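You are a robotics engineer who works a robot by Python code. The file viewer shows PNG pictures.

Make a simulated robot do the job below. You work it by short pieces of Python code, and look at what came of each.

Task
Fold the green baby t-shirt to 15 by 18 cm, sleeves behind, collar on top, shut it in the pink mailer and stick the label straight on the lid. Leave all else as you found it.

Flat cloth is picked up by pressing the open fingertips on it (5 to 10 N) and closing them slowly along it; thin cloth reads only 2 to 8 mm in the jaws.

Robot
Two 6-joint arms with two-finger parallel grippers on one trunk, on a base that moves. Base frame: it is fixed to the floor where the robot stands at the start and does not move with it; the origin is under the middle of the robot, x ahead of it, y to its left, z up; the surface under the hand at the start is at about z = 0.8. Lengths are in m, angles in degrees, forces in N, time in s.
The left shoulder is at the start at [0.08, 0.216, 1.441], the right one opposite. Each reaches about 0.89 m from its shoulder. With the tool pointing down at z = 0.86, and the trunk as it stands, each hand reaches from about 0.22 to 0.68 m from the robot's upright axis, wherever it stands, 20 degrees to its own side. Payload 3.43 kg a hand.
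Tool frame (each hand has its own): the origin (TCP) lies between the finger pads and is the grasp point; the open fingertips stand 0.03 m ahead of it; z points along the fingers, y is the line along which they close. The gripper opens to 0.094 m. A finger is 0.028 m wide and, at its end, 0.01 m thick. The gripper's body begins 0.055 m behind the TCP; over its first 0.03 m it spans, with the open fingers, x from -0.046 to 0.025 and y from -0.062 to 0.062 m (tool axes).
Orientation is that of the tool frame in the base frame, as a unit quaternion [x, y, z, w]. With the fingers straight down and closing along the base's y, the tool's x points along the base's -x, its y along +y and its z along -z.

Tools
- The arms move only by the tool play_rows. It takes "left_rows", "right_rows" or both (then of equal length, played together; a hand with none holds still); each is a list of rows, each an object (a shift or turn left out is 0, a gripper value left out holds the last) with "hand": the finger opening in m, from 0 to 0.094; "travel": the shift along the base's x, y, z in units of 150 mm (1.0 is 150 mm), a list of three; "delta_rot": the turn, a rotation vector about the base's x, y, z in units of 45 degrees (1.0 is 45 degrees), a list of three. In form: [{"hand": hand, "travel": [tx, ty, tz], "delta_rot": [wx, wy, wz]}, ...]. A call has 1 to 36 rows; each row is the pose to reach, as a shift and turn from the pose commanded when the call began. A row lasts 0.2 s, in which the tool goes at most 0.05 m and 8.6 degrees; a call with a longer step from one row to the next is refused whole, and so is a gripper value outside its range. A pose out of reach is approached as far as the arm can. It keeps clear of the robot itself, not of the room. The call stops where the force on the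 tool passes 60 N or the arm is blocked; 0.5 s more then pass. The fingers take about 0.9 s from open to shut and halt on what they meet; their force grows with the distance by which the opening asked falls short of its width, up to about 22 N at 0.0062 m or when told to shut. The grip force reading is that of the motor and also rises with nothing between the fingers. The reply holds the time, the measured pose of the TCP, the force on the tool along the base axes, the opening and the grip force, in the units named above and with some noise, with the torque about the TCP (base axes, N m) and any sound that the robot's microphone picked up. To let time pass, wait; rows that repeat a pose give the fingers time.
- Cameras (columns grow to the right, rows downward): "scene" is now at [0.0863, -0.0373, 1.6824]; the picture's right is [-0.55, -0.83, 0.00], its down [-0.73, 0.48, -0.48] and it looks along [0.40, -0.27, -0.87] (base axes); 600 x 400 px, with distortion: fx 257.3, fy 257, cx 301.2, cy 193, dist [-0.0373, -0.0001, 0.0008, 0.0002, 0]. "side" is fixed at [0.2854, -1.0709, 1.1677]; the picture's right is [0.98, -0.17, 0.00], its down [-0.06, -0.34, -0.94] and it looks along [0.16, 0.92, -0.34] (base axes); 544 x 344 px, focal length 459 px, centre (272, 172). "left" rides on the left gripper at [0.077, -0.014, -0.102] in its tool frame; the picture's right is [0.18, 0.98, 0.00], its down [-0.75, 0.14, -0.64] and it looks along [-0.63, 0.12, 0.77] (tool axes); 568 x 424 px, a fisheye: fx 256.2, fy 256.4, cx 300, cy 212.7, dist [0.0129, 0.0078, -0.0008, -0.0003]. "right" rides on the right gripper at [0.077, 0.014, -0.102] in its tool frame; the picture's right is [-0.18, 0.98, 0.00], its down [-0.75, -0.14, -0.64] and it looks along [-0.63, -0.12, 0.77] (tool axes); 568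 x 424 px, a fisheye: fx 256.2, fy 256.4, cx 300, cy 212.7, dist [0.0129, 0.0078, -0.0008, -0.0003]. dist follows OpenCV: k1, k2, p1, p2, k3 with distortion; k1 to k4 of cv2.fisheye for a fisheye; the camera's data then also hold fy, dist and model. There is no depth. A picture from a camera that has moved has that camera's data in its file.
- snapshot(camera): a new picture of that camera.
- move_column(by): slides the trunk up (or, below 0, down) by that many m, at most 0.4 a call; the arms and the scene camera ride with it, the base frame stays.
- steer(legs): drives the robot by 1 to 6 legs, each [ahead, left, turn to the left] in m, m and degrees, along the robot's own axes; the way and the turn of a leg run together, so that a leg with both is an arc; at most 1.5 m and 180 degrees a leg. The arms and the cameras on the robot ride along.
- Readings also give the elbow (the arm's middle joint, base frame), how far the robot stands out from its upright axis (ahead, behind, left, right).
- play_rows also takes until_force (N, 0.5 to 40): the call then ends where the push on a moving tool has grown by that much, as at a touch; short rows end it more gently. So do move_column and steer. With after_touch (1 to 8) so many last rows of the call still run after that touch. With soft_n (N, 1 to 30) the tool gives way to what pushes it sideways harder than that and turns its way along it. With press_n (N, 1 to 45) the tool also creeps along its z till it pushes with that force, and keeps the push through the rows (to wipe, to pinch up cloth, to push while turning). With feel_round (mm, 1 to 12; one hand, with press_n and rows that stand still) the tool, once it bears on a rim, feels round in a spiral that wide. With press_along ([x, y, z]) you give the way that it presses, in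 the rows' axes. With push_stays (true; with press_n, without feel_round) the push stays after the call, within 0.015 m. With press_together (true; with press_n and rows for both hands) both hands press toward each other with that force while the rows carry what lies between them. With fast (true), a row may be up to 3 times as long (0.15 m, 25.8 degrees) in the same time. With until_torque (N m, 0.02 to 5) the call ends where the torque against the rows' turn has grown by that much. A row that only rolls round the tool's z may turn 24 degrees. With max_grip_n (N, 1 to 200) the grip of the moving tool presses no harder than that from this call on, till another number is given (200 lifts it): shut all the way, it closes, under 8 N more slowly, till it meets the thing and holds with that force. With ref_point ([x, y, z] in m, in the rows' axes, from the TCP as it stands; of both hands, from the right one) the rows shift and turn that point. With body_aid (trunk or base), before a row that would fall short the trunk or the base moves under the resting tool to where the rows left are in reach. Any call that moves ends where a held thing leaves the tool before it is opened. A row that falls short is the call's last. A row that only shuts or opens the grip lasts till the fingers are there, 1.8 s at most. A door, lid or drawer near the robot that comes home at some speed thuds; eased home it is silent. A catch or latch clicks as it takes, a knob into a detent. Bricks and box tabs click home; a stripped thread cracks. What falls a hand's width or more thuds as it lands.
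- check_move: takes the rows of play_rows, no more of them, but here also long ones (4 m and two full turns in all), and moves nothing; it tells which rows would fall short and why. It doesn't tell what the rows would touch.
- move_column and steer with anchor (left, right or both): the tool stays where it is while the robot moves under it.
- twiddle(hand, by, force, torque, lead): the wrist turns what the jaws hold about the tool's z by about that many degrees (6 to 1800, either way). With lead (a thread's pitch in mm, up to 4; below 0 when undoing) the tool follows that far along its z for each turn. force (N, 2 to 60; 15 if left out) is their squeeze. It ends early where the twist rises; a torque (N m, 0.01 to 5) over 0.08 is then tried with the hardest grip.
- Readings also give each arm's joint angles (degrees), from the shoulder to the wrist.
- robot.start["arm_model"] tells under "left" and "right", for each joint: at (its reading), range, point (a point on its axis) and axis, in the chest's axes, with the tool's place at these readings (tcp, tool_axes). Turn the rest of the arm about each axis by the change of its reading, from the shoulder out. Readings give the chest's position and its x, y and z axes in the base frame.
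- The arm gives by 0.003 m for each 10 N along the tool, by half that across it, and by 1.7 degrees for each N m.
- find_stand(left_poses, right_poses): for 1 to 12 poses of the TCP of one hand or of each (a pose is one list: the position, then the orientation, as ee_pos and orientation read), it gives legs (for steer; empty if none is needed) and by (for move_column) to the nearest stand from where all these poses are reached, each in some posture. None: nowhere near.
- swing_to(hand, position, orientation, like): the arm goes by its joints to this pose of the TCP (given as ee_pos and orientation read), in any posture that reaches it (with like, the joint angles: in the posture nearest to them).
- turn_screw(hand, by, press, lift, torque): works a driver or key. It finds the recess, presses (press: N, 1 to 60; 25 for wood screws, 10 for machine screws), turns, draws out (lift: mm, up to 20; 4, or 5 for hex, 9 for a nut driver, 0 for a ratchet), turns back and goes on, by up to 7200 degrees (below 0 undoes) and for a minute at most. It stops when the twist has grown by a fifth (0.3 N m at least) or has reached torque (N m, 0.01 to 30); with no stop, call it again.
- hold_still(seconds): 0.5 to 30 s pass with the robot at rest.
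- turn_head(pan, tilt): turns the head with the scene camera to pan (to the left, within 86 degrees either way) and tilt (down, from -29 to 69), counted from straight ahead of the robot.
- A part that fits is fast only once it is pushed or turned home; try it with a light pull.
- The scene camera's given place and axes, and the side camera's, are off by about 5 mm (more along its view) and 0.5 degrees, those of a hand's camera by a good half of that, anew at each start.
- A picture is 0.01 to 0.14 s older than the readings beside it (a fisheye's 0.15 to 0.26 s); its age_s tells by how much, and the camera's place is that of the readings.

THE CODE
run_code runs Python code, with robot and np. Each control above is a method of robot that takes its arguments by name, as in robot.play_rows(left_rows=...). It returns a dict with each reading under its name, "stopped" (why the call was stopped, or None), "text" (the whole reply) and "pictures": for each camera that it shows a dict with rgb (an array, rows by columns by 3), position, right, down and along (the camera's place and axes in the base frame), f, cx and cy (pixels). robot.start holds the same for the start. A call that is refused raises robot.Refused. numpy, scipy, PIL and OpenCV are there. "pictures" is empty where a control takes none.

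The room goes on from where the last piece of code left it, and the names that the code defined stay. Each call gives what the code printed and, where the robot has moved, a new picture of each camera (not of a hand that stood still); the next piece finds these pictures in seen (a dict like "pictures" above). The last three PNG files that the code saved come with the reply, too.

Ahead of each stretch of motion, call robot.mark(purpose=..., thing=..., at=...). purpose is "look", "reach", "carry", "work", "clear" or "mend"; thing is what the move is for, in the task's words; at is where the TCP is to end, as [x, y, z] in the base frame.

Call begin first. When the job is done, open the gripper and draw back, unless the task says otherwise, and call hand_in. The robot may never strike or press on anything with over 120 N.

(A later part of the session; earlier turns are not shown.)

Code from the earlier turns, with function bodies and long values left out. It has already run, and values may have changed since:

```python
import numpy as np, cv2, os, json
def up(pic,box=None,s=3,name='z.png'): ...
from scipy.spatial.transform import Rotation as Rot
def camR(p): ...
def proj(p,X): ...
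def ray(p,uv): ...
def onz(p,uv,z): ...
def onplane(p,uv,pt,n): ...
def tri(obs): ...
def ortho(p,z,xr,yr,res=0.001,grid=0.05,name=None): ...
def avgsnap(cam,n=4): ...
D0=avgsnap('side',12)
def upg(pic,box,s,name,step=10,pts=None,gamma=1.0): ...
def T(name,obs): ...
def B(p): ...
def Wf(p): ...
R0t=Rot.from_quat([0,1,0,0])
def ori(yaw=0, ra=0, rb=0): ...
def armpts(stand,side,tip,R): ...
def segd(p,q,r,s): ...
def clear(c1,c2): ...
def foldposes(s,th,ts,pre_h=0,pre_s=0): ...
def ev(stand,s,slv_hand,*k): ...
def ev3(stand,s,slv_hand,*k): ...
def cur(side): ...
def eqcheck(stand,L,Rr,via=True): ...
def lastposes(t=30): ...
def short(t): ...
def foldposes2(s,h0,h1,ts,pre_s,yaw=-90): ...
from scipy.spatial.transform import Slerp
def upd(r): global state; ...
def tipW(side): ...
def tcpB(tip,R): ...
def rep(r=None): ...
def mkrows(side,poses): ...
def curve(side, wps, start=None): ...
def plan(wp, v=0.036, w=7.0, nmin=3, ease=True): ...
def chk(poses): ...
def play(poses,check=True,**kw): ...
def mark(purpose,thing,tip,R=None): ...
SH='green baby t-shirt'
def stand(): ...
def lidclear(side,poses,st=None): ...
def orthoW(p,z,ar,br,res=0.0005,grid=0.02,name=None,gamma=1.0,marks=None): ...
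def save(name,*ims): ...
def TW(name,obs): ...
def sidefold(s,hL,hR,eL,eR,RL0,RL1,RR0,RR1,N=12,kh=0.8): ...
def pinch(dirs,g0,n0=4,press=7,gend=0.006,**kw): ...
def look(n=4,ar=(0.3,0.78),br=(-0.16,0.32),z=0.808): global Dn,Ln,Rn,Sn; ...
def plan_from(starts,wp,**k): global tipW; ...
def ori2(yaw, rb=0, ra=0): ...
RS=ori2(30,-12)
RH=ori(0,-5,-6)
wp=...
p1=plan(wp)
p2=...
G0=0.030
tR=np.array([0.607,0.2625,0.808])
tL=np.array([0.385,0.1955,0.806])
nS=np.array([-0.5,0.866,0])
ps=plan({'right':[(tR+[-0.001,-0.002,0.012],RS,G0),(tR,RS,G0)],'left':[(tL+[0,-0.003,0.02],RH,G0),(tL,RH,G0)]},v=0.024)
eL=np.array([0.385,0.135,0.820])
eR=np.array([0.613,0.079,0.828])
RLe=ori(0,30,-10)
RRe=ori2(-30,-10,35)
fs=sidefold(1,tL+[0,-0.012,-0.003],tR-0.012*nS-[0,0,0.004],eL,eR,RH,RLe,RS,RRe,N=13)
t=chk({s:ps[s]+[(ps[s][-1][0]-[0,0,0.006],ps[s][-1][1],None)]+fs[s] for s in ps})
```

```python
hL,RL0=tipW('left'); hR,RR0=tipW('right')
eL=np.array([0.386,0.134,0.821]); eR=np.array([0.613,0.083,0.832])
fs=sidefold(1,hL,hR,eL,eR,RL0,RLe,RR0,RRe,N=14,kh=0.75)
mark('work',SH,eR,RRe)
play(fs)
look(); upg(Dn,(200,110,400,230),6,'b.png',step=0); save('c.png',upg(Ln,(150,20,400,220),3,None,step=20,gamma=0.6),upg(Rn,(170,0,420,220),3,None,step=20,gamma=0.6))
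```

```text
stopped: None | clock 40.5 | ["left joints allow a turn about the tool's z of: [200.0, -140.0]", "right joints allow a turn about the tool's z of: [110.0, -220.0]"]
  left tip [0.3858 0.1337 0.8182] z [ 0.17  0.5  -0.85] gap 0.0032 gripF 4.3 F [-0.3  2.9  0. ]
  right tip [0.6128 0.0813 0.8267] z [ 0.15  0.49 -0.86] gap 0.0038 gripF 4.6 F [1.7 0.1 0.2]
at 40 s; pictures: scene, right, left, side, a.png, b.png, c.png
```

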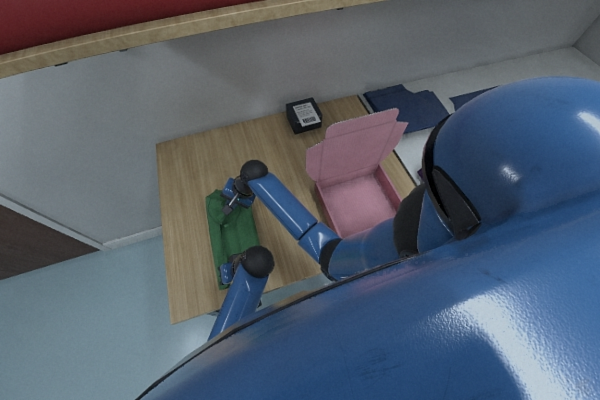

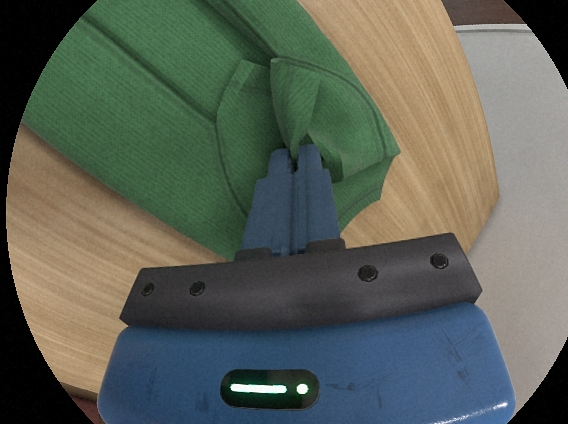

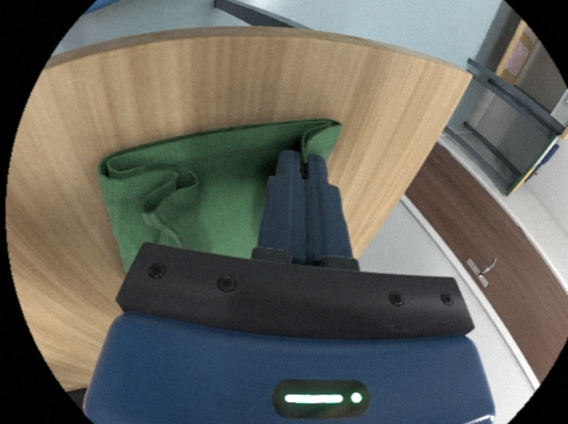

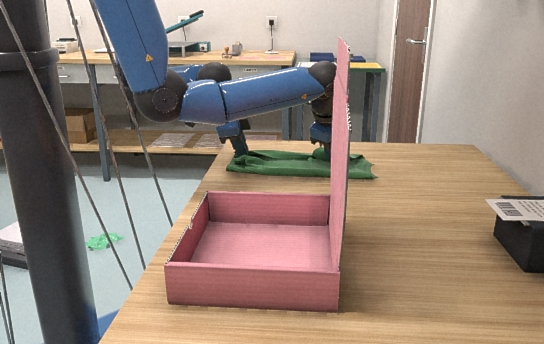

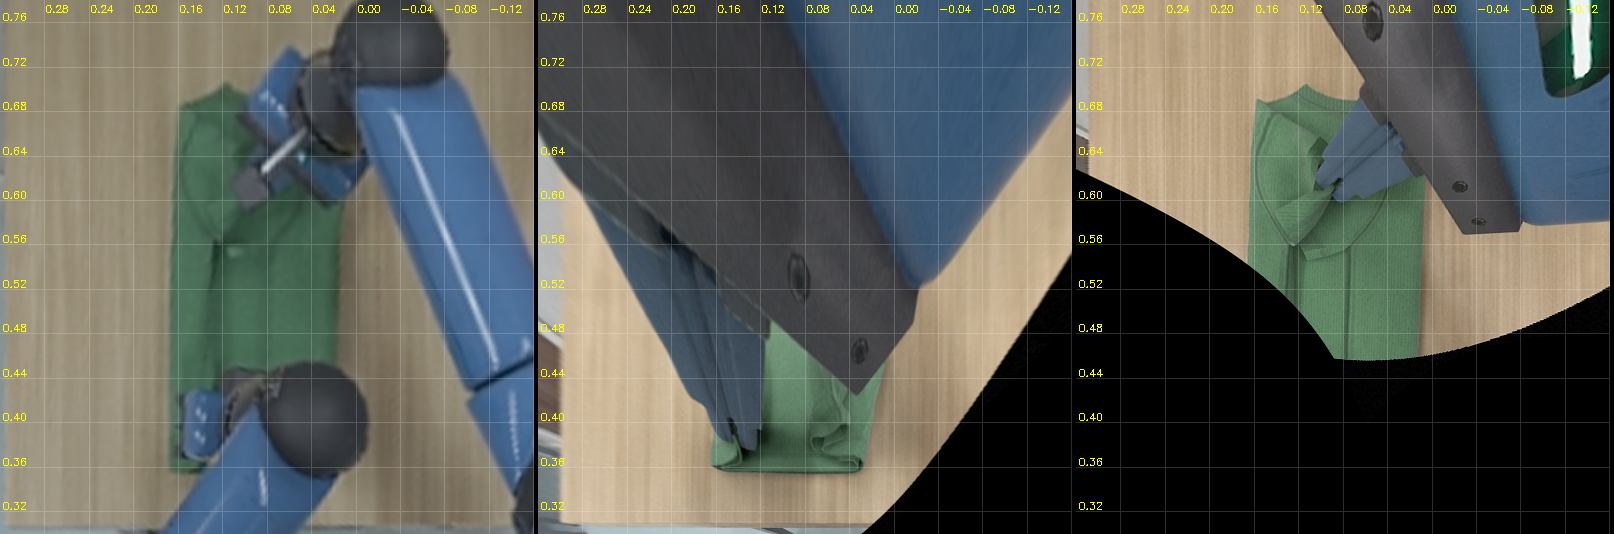

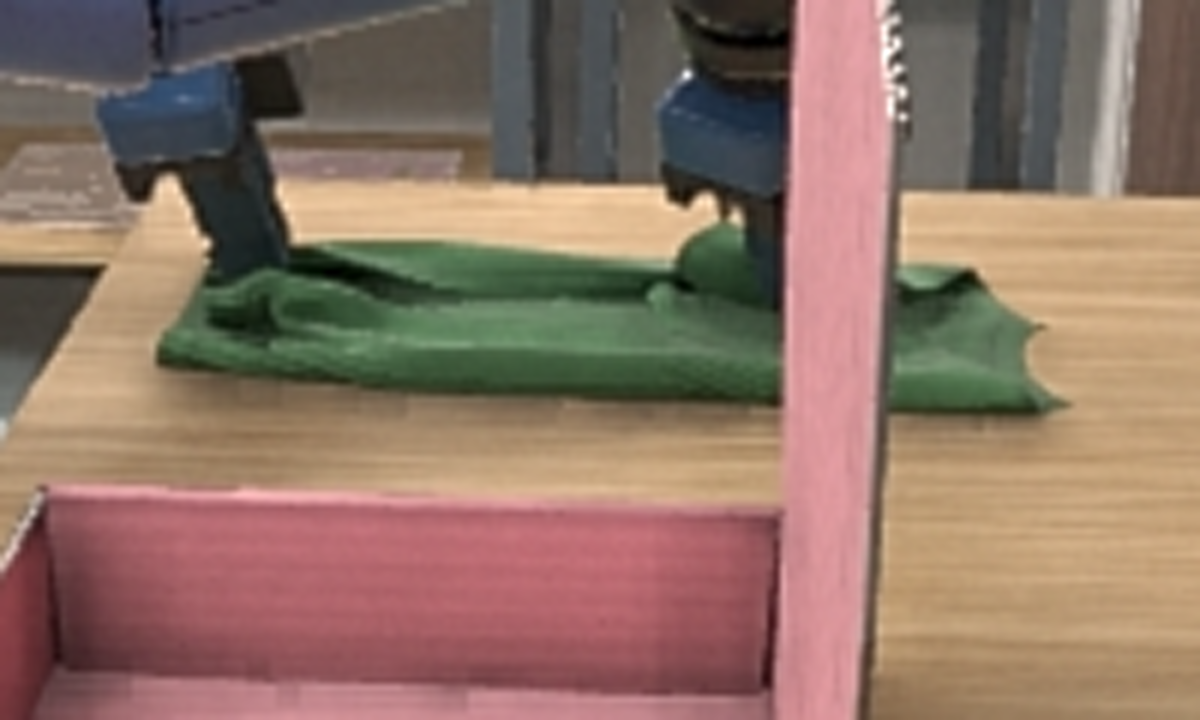

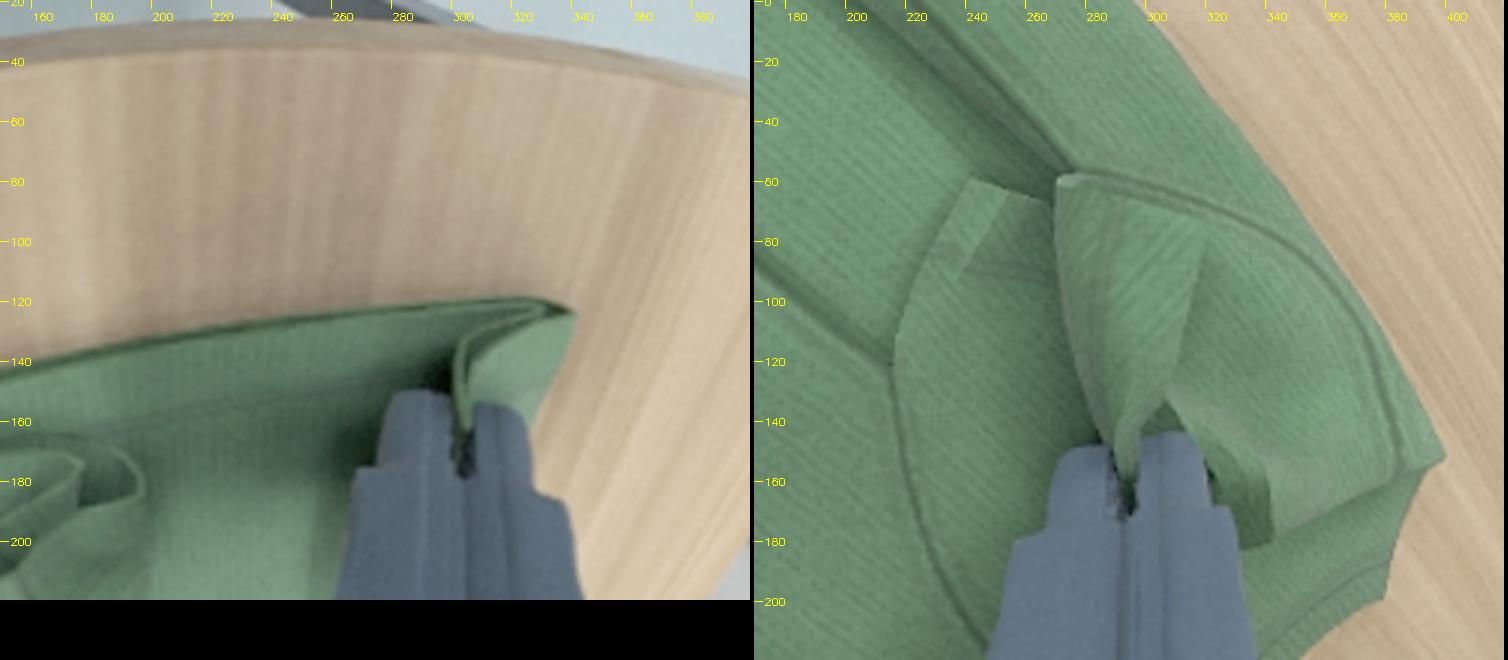

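```python
hL,RL0=tipW('left'); hR,RR0=tipW('right')
p1={'left':[((0.386,0.126,0.819),RL0,None),((0.386,0.117,0.818),RL0,None),
            ((0.386,0.114,0.819),ori(0,25,-10),0.012),((0.386,0.111,0.819),ori(0,19,-10),0.018),((0.386,0.104,0.818),ori(0,13,-10),0.018),
            ((0.386,0.094,0.817),ori(0,8,-10),0.018),((0.386,0.082,0.8165),ori(0,4,-10),0.018),((0.387,0.076,0.826),ori(0,0,-10),0.018)],
    'right':[((0.612,0.075,0.828),RR0,None),((0.611,0.069,0.827),RR0,None),
            ((0.611,0.069,0.829),ori2(-30,-10,31),0.012),((0.611,0.069,0.832),ori2(-30,-10,27),0.024),((0.610,0.066,0.836),ori2(-28,-10,22),0.028),
            ((0.608,0.062,0.846),ori2(-24,-9,17),0.028),((0.604,0.066,0.858),ori2(-19,-8,12),0.028),((0.600,0.080,0.866),ori2(-14,-7,8),0.024)]}
p1={s:[(np.array(a,float),b,c) for a,b,c in v] for s,v in p1.items()}
ps=plan_from(p1,{'left':[((0.40,0.13,0.875),ori(-15,-4,-8),0.03)],'right':[((0.59,0.125,0.862),ori2(-3,-5,0),0.012)]})
mark('work',SH,(0.59,0.125,0.862),ori2(-3,-5,0))
play(ps)
look(); upg(Dn,(200,110,400,230),6,'b.png',step=0)
```

```text
stopped: None | clock 43.6 | ["left joints allow a turn about the tool's z of: [170.0, -170.0]", "right joints allow a turn about the tool's z of: [120.0, -210.0]"]
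  left tip [0.4001 0.1299 0.8749] z [ 0.14 -0.08 -0.99] gap 0.0304 gripF 0.1 F [-1.1 -0.9 -1.7]
  right tip [0.5905 0.125  0.8625] z [ 0.08 -0.01 -1.  ] gap 0.0112 gripF 0.0 F [ 0.8 -1.2  0.4]
at 44 s; pictures: scene, right, left, side, a.png, b.png
```

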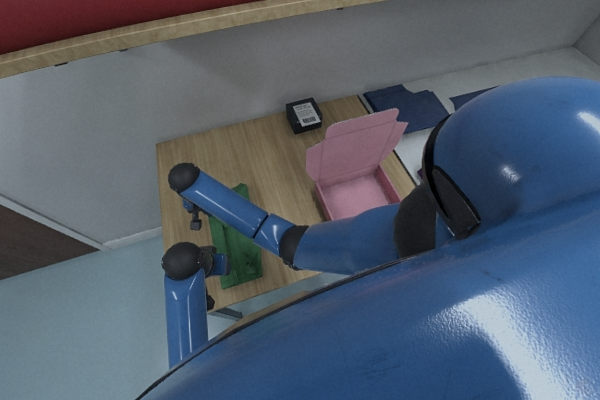

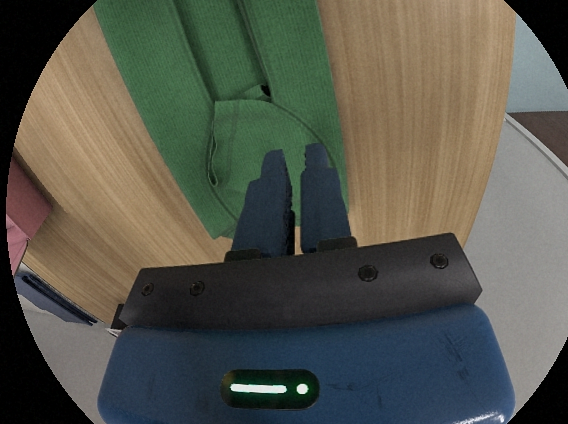

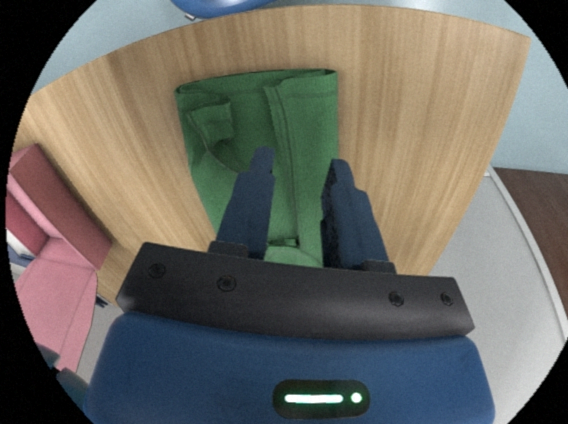

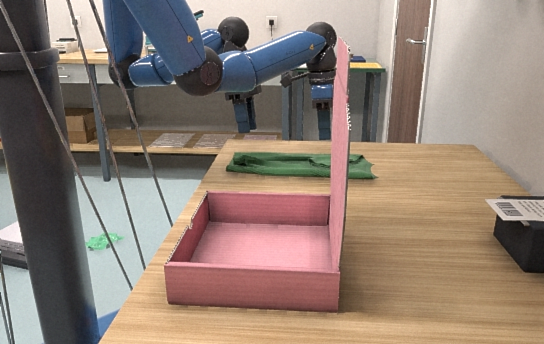

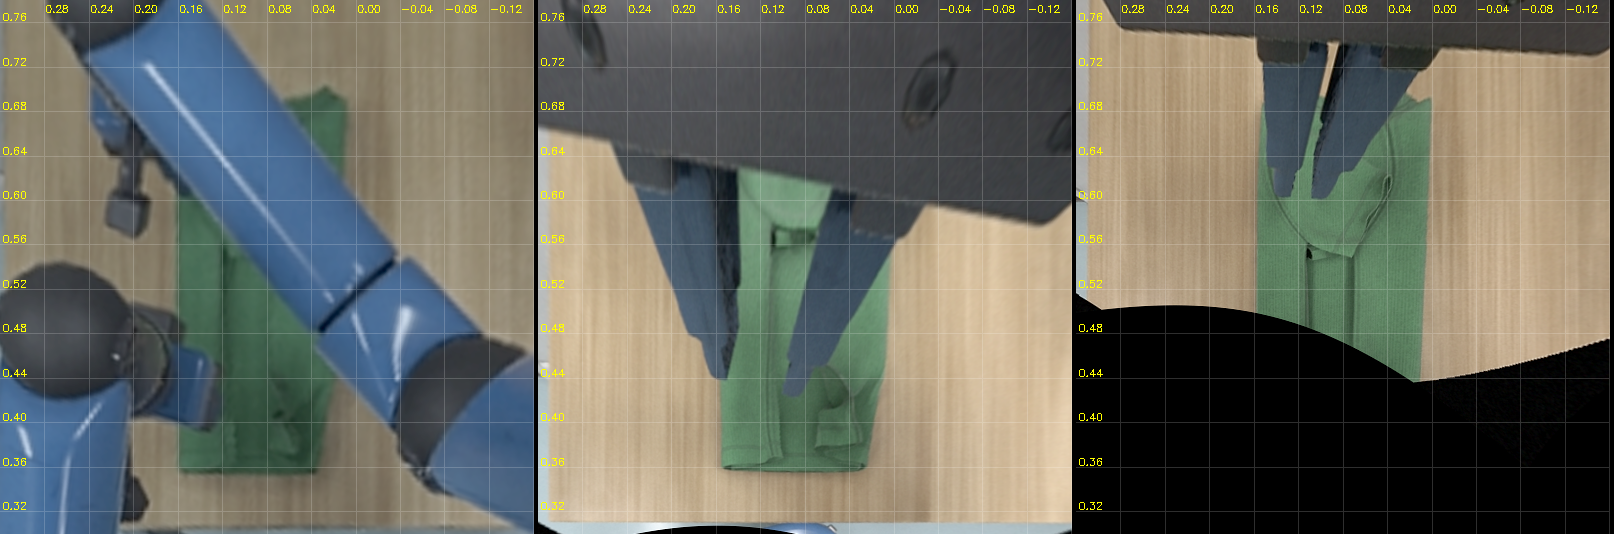

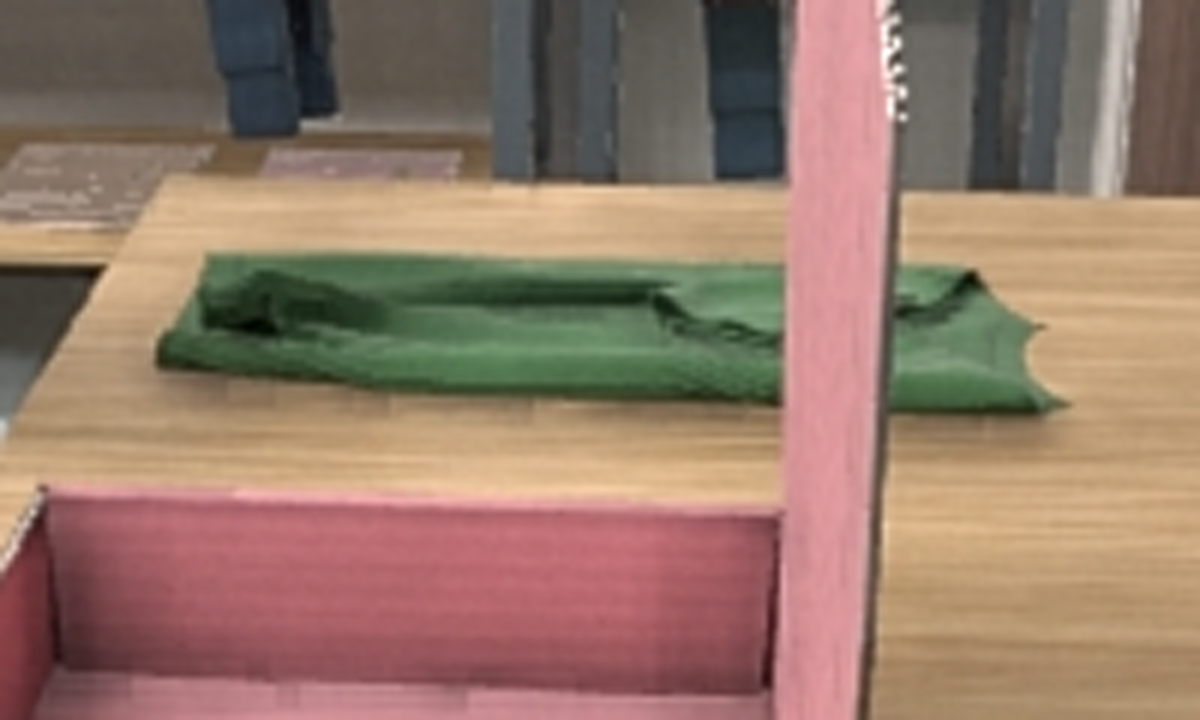

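```python
def eqv(st,poses):
    a0,b0_,h0,z0=stand(); a,b,h,z=st; Rz=Rot.from_euler('z',h0-h,degrees=True)
    return {s:[(Rz.apply(np.asarray(t,float)-[a,b,0])+[a0,b0_,z0-z],Rz*R,g) for t,R,g in v] for s,v in poses.items()}
def lastfold(hL,hR,eL,eR,r0,r1,N=6,kh=0.8,sp=4):
    return sidefold(0,hL,hR,eL,eR,ori(-90,-sp,r0),ori(-90,-sp,r1),ori(90,sp,r0),ori(90,sp,r1),N=N,kh=kh)
print(stand())
for st in [(0.074,-0.014,15,1.31),(0.074,-0.014,15,1.29),(0.08,0.0,5,1.33),(0.08,0.03,0,1.33),(0.08,0.05,0,1.35),(0.08,0.06,0,1.37),(0.09,0.06,0,1.37),(0.06,0.04,0,1.31)]:
    for r1 in (-30,-20):
        f=lastfold((0.667,0.135,0.806),(0.667,0.022,0.806),(0.372,0.135,0.835),(0.372,0.022,0.835),5,r1)
        ps={'left':[((0.50,0.16,0.87),ori(-45,-4,0),None),((0.685,0.135,0.803),ori(-90,-4,5),None)]+f['left'],'right':[((0.55,-0.02,0.87),ori(45,4,0),None),((0.685,0.022,0.803),ori(90,4,5),None)]+f['right']}
        print(st,r1,short(chk(eqv(st,ps))))
```

```text
(np.float64(0.07391983720993188), np.float64(-0.013793754632338857), 15.0, 1.371)
(0.074, -0.014, 15, 1.31) -30 l[1,2,5,6|he shoulder)|0.059] r[1,2,4,5,6|he shoulder)|0.051]
(0.074, -0.014, 15, 1.31) -20 l[1,2,4,5,6,7|he shoulder)|0.059] r[1,2,4,5,6,7|he shoulder)|0.051]
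(0.074, -0.014, 15, 1.29) -30 l[1,2,4,5,6,7|he shoulder)|0.077] r[1,2,4,5,6,7|he shoulder)|0.07]
(0.074, -0.014, 15, 1.29) -20 l[1,2,4,5,6,7,8|he shoulder)|0.077] r[1,2,4,5,6,7|he shoulder)|0.07]
(0.08, 0.0, 5, 1.33) -30 l[1,2,4,5,6|he shoulder)|0.041] r[1,5,6,8|he shoulder)|0.01]
(0.08, 0.0, 5, 1.33) -20 l[1,2,4,5,6,7|he shoulder)|0.041] r[1,4,5,6,7|he shoulder)|0.01]
(0.08, 0.03, 0, 1.33) -30 l[1,2,4,5,6|he shoulder)|0.041] r[1,5,6,8|he shoulder)|0.007]
(0.08, 0.03, 0, 1.33) -20 l[1,2,4,5,6,7|he shoulder)|0.041] r[1,4,5,6,7|he shoulder)|0.007]
(0.08, 0.05, 0, 1.35) -30 l[1,5|he shoulder)|0.01] r[5|he shoulder)|0.013]
(0.08, 0.05, 0, 1.35) -20 l[1,5,6|he shoulder)|0.01] r[5,6|he shoulder)|0.078]
(0.08, 0.06, 0, 1.37) -30 ok
(0.08, 0.06, 0, 1.37) -20 l[5|he shoulder)|0.037] r[5|he shoulder)|0.032]
(0.09, 0.06, 0, 1.37) -30 ok
(0.09, 0.06, 0, 1.37) -20 l[5|he shoulder)|0.049] r[5|he shoulder)|0.037]
(0.06, 0.04, 0, 1.31) -30 l[1,2,4,5,6|he shoulder)|0.062] r[1,2,4,5,6|he shoulder)|0.02]
(0.06, 0.04, 0, 1.31) -20 l[1,2,4,5,6,7|he shoulder)|0.062] r[1,2,4,5,6,7|he shoulder)|0.02]
at 44 s; pictures: scene, side
```

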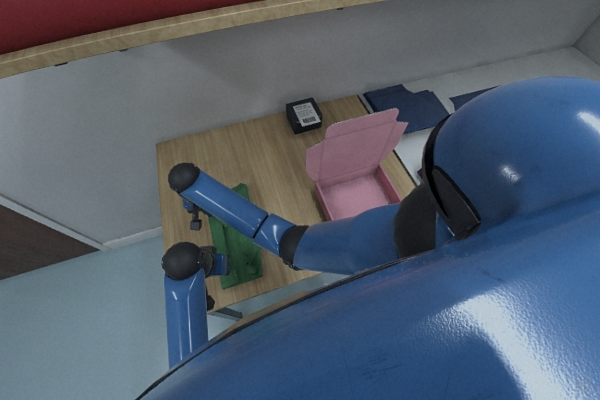

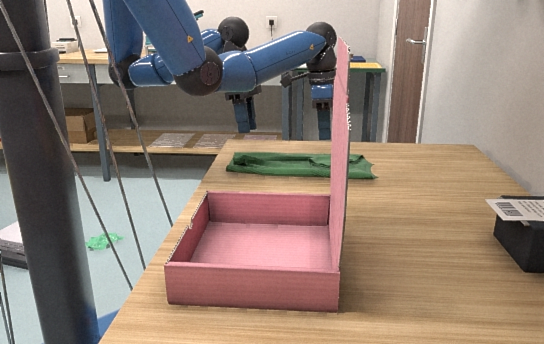

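```python
mark('reach',SH,(0.685,0.022,0.806),ori(90,4,5))
r=upd(robot.steer(legs=[[0.024,0.080,-15.0]])); rep(r); print(stand())
RLs=ori(-90,-4,4); RRs=ori(90,4,4)
wp={'left':[((0.56,0.15,0.868),ori(-55,-4,-6),0.036),((0.675,0.14,0.848),RLs,0.041)],
    'right':[((0.645,0.02,0.86),ori(40,2,-2),0.03),((0.675,0.018,0.848),RRs,0.041)]}
ps=plan(wp); print(len(ps['left']),chk(ps))
print([round(float(clear(armpts(stand(),'left',l[0],l[1])[0],armpts(stand(),'right',r[0],r[1])[0])),3) for l,r in zip(ps['left'],ps['right'])])
look()
```

```text
stopped: None | clock 45.3 | []
  left tip [0.4413 0.1238 0.8749] z [ 0.11 -0.11 -0.99] gap 0.0304 gripF 0.1 F [-1.4 -0.8  0.2]
  right tip [0.6237 0.0705 0.8622] z [ 0.08 -0.03 -1.  ] gap 0.0112 gripF 0.1 F [ 0.2 -0.5 -0.2]
(np.float64(0.08909434121476634), np.float64(0.06865565063056926), -0.10000000000000142, 1.371)
17 every row is in reach
[0.05, 0.049, 0.051, 0.057, 0.065, 0.071, 0.066, 0.06, 0.055, 0.05, 0.048, 0.047, 0.048, 0.05, 0.053, 0.057, 0.058]
at 45 s; pictures: scene, right, left, side, a.png
```

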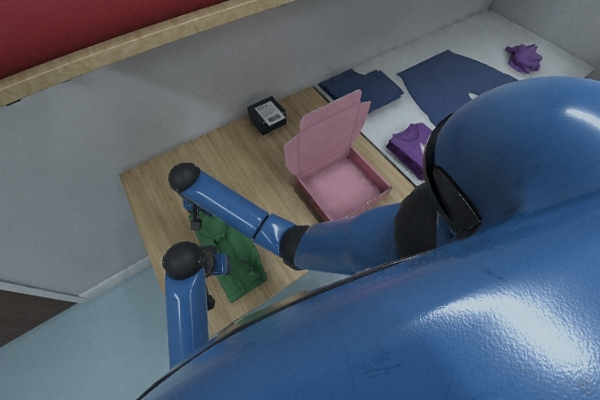

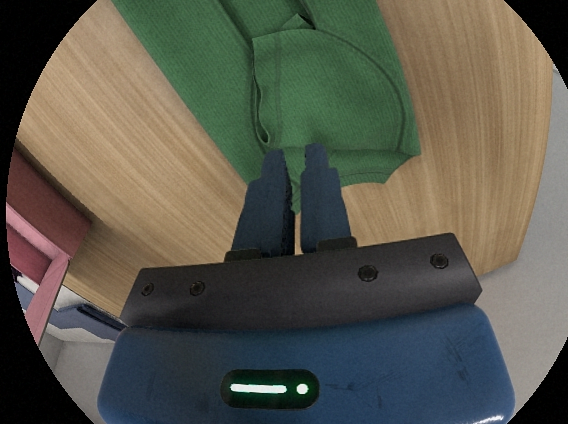

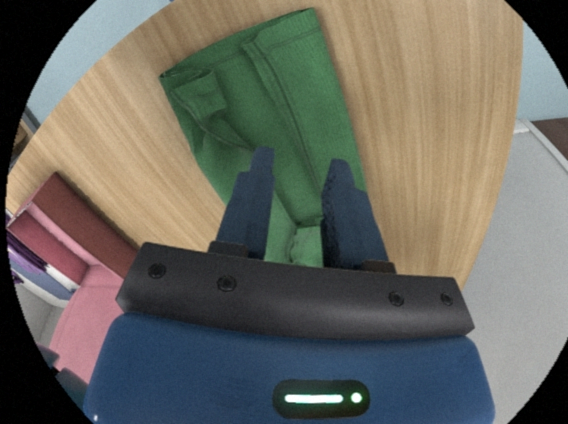

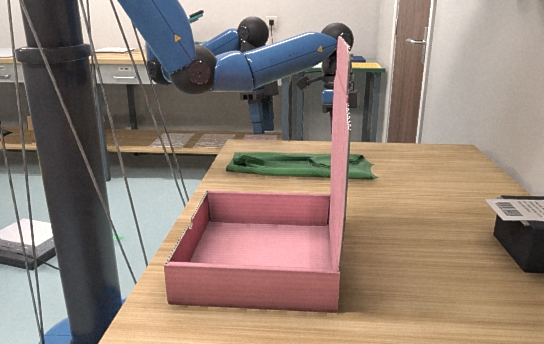

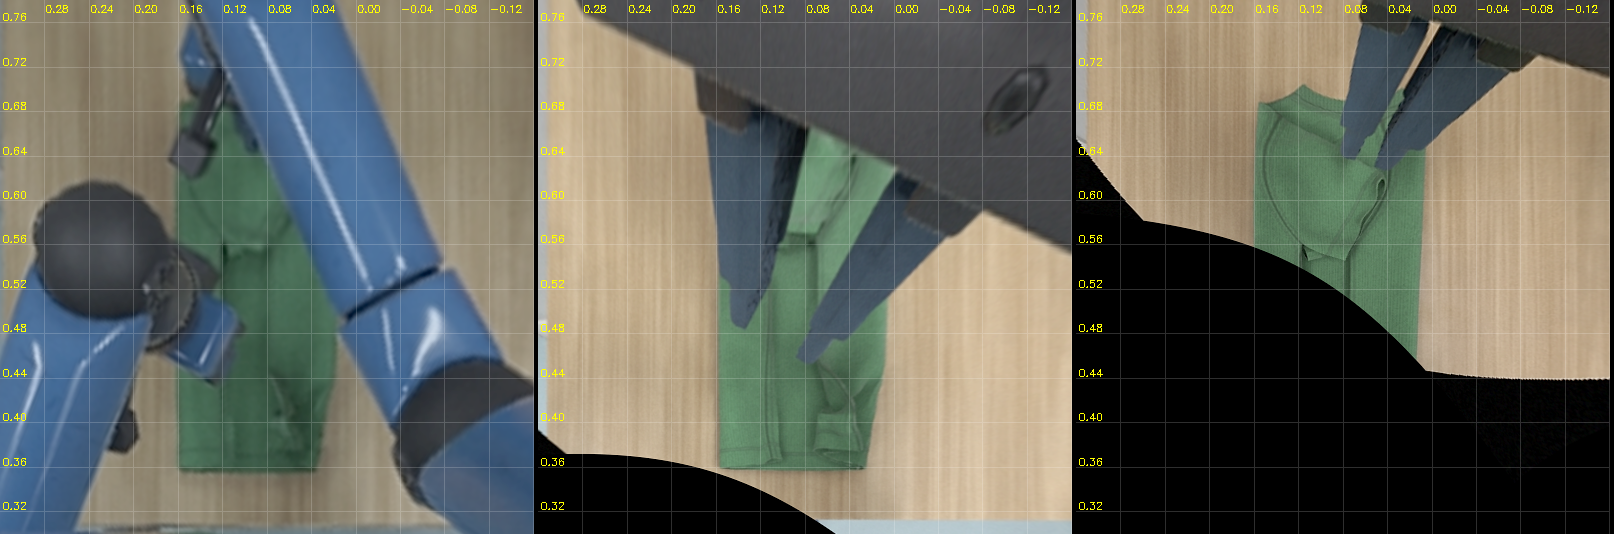

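```python
play(ps)
look(ar=(0.56,0.76),br=(-0.06,0.22))
save('a.png',*[orthoW(p,0.808,(0.58,0.74),(-0.03,0.19),0.00035,gamma=0.7,grid=0.02) for p in (Ln,Rn)])
d=np.abs(Dn['rgb'].astype(int)-D0['rgb'].astype(int)).sum(2); save('b.png',upg(Dn,(320,25,370,320),3,None,step=0),upg(D0,(320,25,370,320),3,None,step=0))
```

```text
stopped: None | clock 49.3 | ["left joints allow a turn about the tool's z of: [90.0, -240.0]", "right joints allow a turn about the tool's z of: [240.0, -90.0]"]
  left tip [0.6741 0.1395 0.8488] z [-0.07 -0.07 -1.  ] gap 0.0406 gripF 0.1 F [-2.1 -1.  -1.1]
  right tip [0.6742 0.0175 0.8487] z [-0.07  0.07 -0.99] gap 0.0403 gripF 0.0 F [ 0.7  1.4 -0.5]
at 49 s; pictures: scene, right, left, side, a.png, b.png
```

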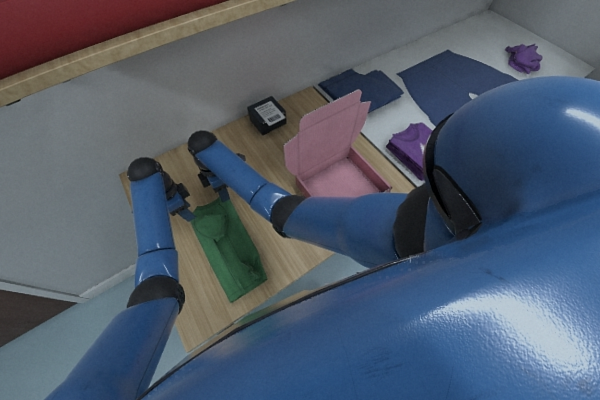

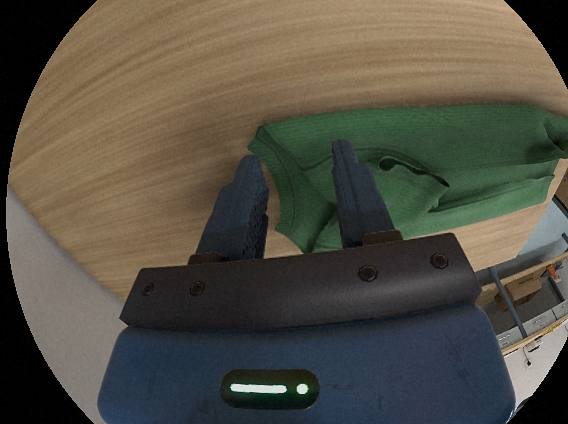

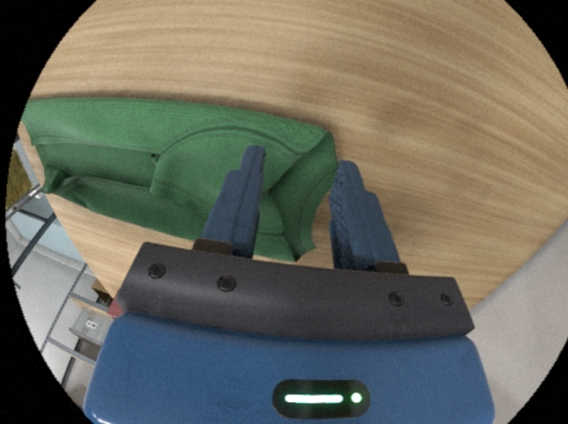

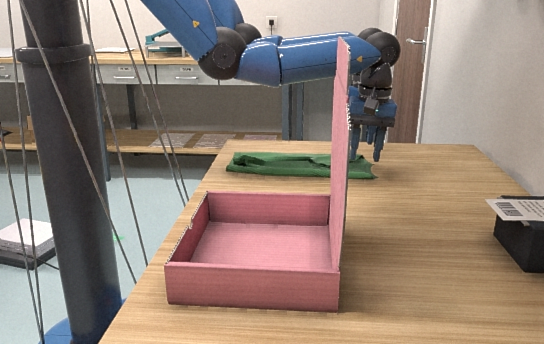

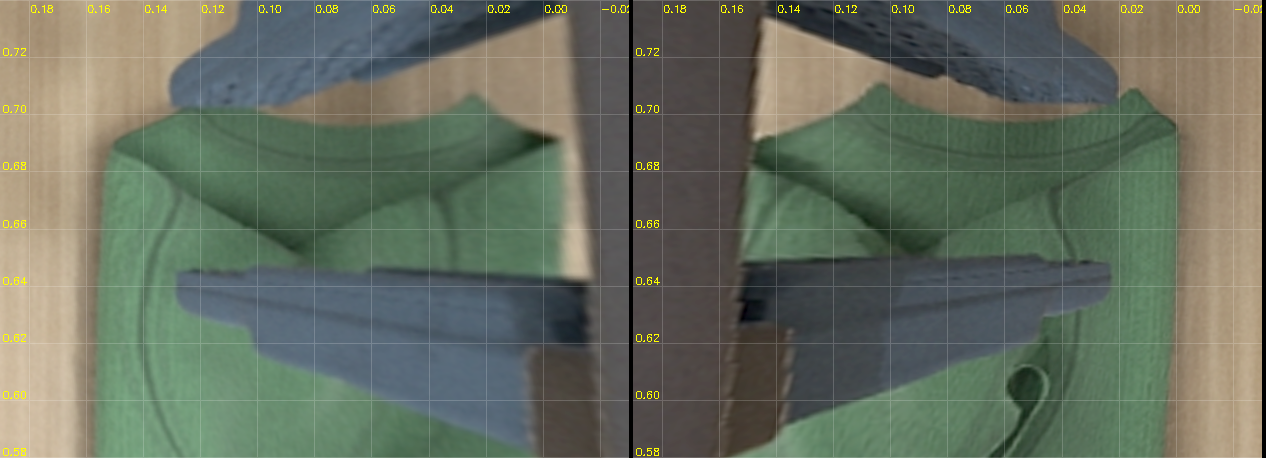

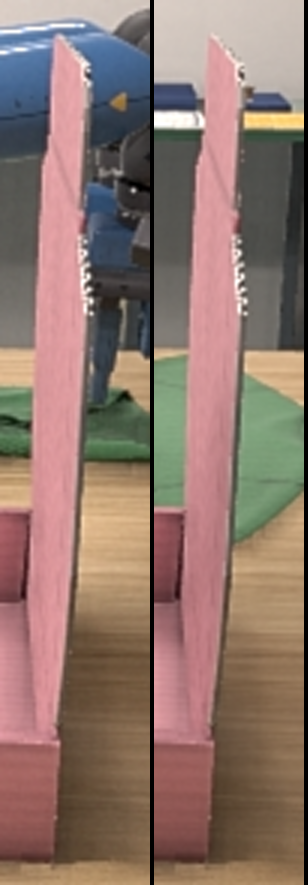

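```python
G0=0.042
RLs=ori(-90,-2,6); RRs=ori(90,2,6)
tL=np.array([0.688,0.133,0.810]); tR=np.array([0.690,0.018,0.810])
ps=plan({'left':[(tL+[-0.002,0.001,0.015],RLs,G0),(tL,RLs,G0)],'right':[(tR+[-0.002,0,0.015],RRs,G0),(tR,RRs,G0)]},v=0.022)
def lastfold(hL,hR,eL,eR,RL0,RR0,r1,N=20,H=0.115,sp=3):
    out={'left':[],'right':[]}
    for i in range(1,N+1):
        f=i/N; f=0.6*f+0.4*(f*f*(3-2*f)); ph=np.pi*f; w=(1-np.cos(ph))/2; k=min(1,f/0.5); k=k*(2-k)*0.5+0.5*k
        for side,h,e,Ra,Rb in (('left',hL,eL,RL0,ori(-90,-sp,r1)),('right',hR,eR,RR0,ori(90,sp,r1))):
            h=np.array(h,float); e=np.array(e,float); p=h+(e-h)*w; p[2]=h[2]+(e[2]-h[2])*f+H*np.sin(ph)
            out[side].append((p,Slerp([0,1],Rot.concatenate([Ra,Rb]))(k),None))
    return out
fs=lastfold(tL-[0.018,0,0.005],tR-[0.018,0,0.005],(0.372,0.133,0.838),(0.372,0.018,0.838),RLs,RRs,-28)
t=chk({s:ps[s]+[(ps[s][-1][0]-[0,0,0.008],ps[s][-1][1],None)]+fs[s] for s in ps}); print(t)
if 'fall short' not in t:
    play(ps)
    mark('work',SH,tR-[0.018,0,0.005],RRs)
    r=pinch({'right':(-1,0,0),'left':(-1,0,0)},G0,n0=3,gend=0.007)
    look(); save('c.png',upg(Ln,(200,60,400,220),3.5,None,step=20,gamma=0.6),upg(Rn,(200,60,400,220),3.5,None,step=20,gamma=0.6))
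```

```text
every row is in reach
stopped: None | clock 51.1 | ["left joints allow a turn about the tool's z of: [90.0, -240.0]", "right joints allow a turn about the tool's z of: [240.0, -90.0]"]
  left tip [0.6883 0.1328 0.8093] z [-0.11 -0.03 -0.99] gap 0.0406 gripF 0.0 F [-0.1 -0.4  1.6]
  right tip [0.6902 0.0178 0.8097] z [-0.1   0.03 -0.99] gap 0.0403 gripF 0.1 F [-0.5  0.9  1.1]
stopped: None | clock 58.9 | ["left joints allow a turn about the tool's z of: [90.0, -240.0]", "right joints allow a turn about the tool's z of: [240.0, -90.0]"]
  left tip [0.6707 0.1322 0.804 ] z [-0.09 -0.04 -0.99] gap 0.0066 gripF 7.1 F [ 2.5 -1.1  6.7]
  right tip [0.6725 0.0189 0.8042] z [-0.1   0.04 -0.99] gap 0.007 gripF 5.5 F [0.3 1.5 7.2]
at 59 s; pictures: scene, right, left, side, a.png, c.png
```

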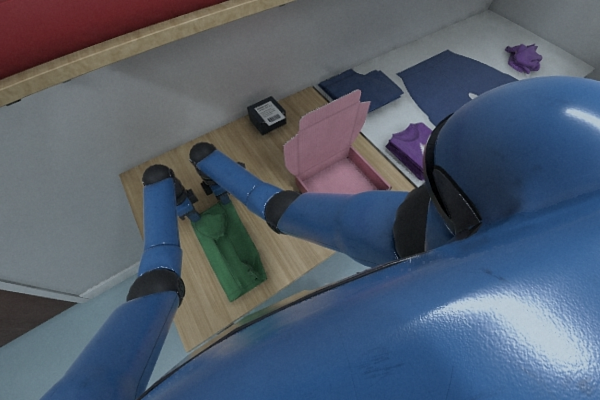

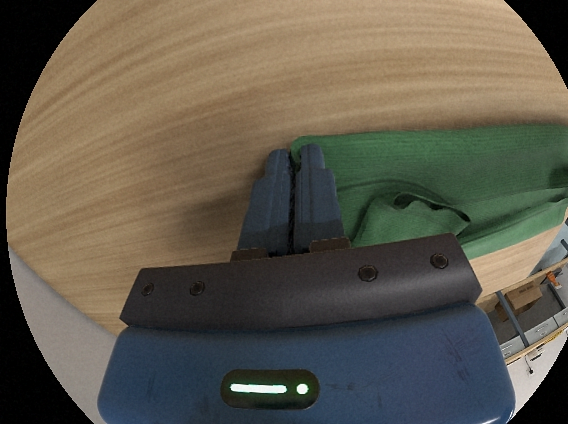

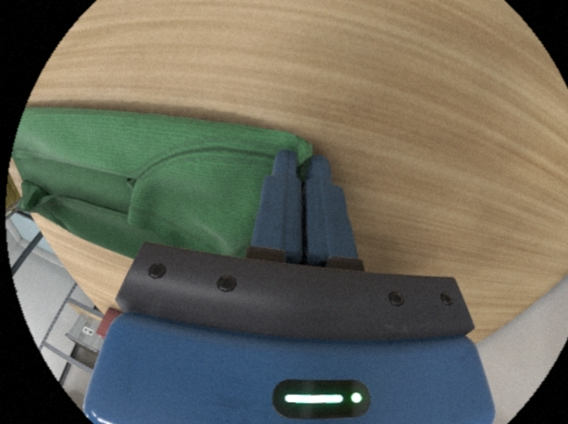

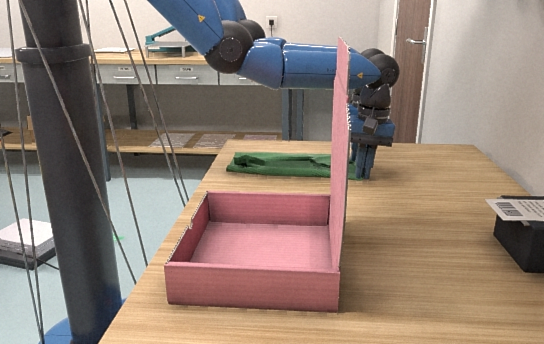

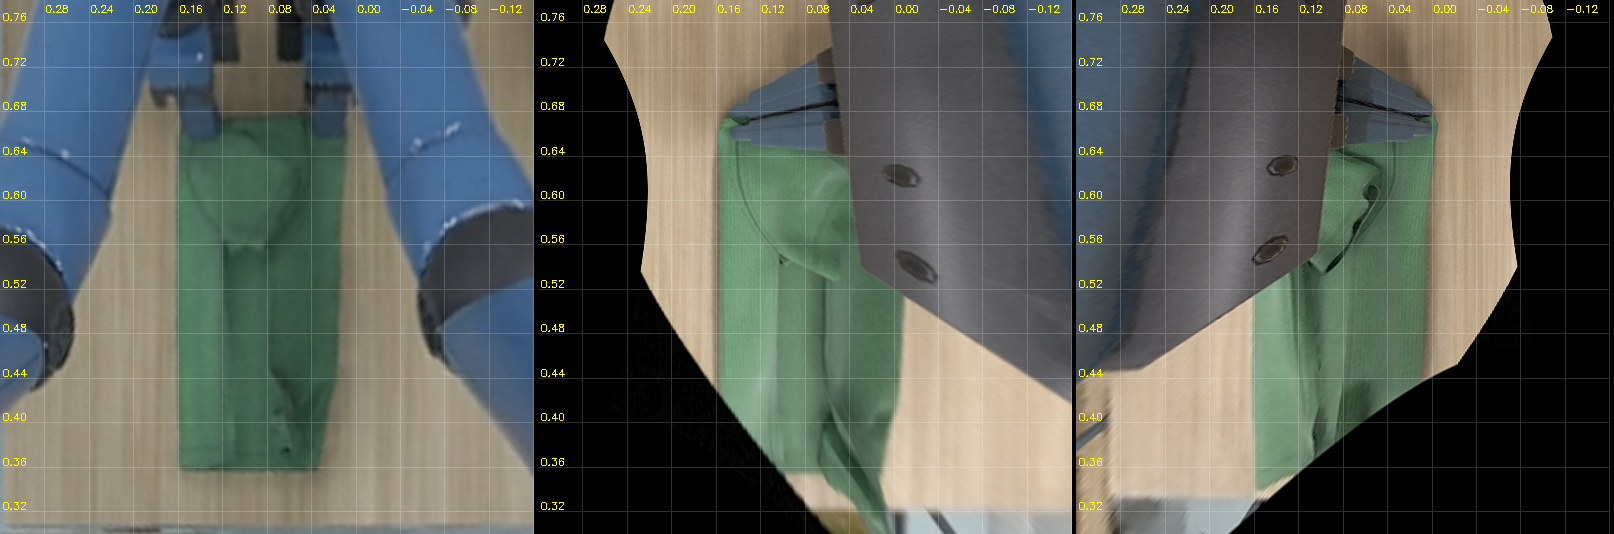

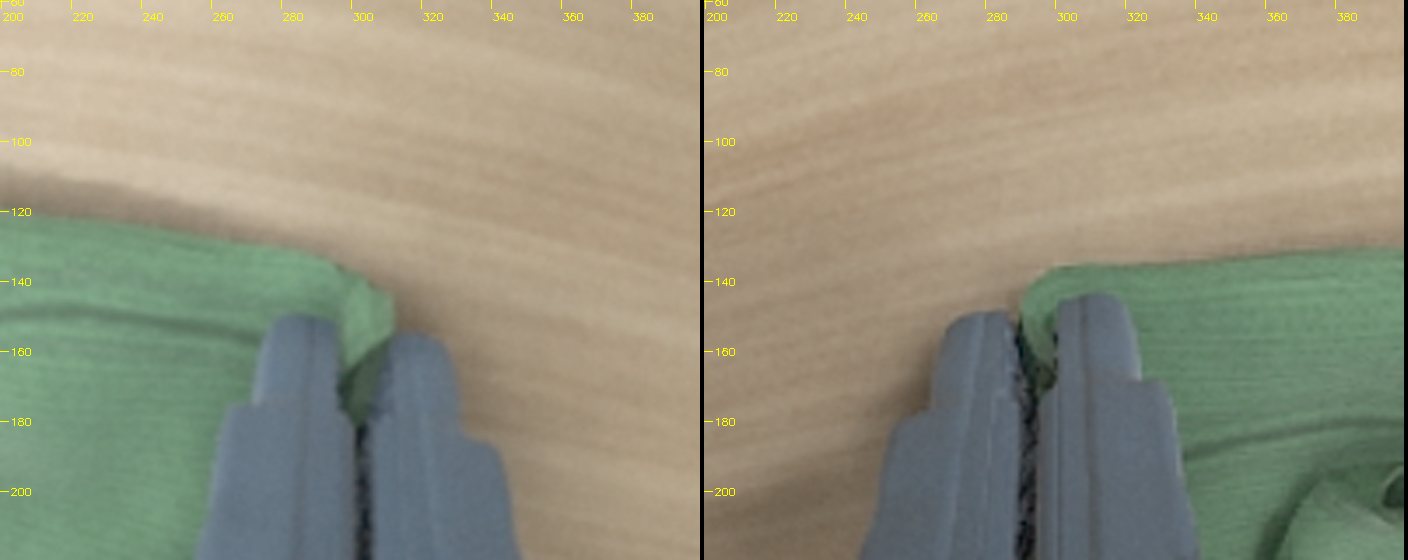

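```python
hL,RL0=tipW('left'); hR,RR0=tipW('right')
fs=lastfold(hL,hR,(0.385,0.134,0.838),(0.386,0.0195,0.838),RL0,RR0,-28,N=20,H=0.115)
mark('work',SH,(0.386,0.0195,0.838),ori(90,3,-28))
play(fs)
look(ar=(0.28,0.60),br=(-0.06,0.22),z=0.818)
save('a.png',*[orthoW(p,0.818,(0.28,0.60),(-0.05,0.21),0.0005,gamma=0.7,grid=0.02) for p in (Sn,Ln,Rn)])
upg(Dn,(200,110,340,200),9,'b.png',step=10,gamma=0.8)
```

```text
stopped: None | clock 63.4 | ["left joints allow a turn about the tool's z of: [130.0, -200.0]", "right joints allow a turn about the tool's z of: [200.0, -130.0]"]
  left tip [0.3829 0.1344 0.8332] z [ 0.46 -0.04 -0.89] gap 0.0042 gripF 22.0 F [-1.5  0.2  2.7]
  right tip [0.3845 0.0188 0.8341] z [ 0.46  0.05 -0.89] gap 0.0059 gripF 3.9 F [-0.3 -1.   0.6]
at 64 s; pictures: scene, right, left, side, a.png, b.png
```

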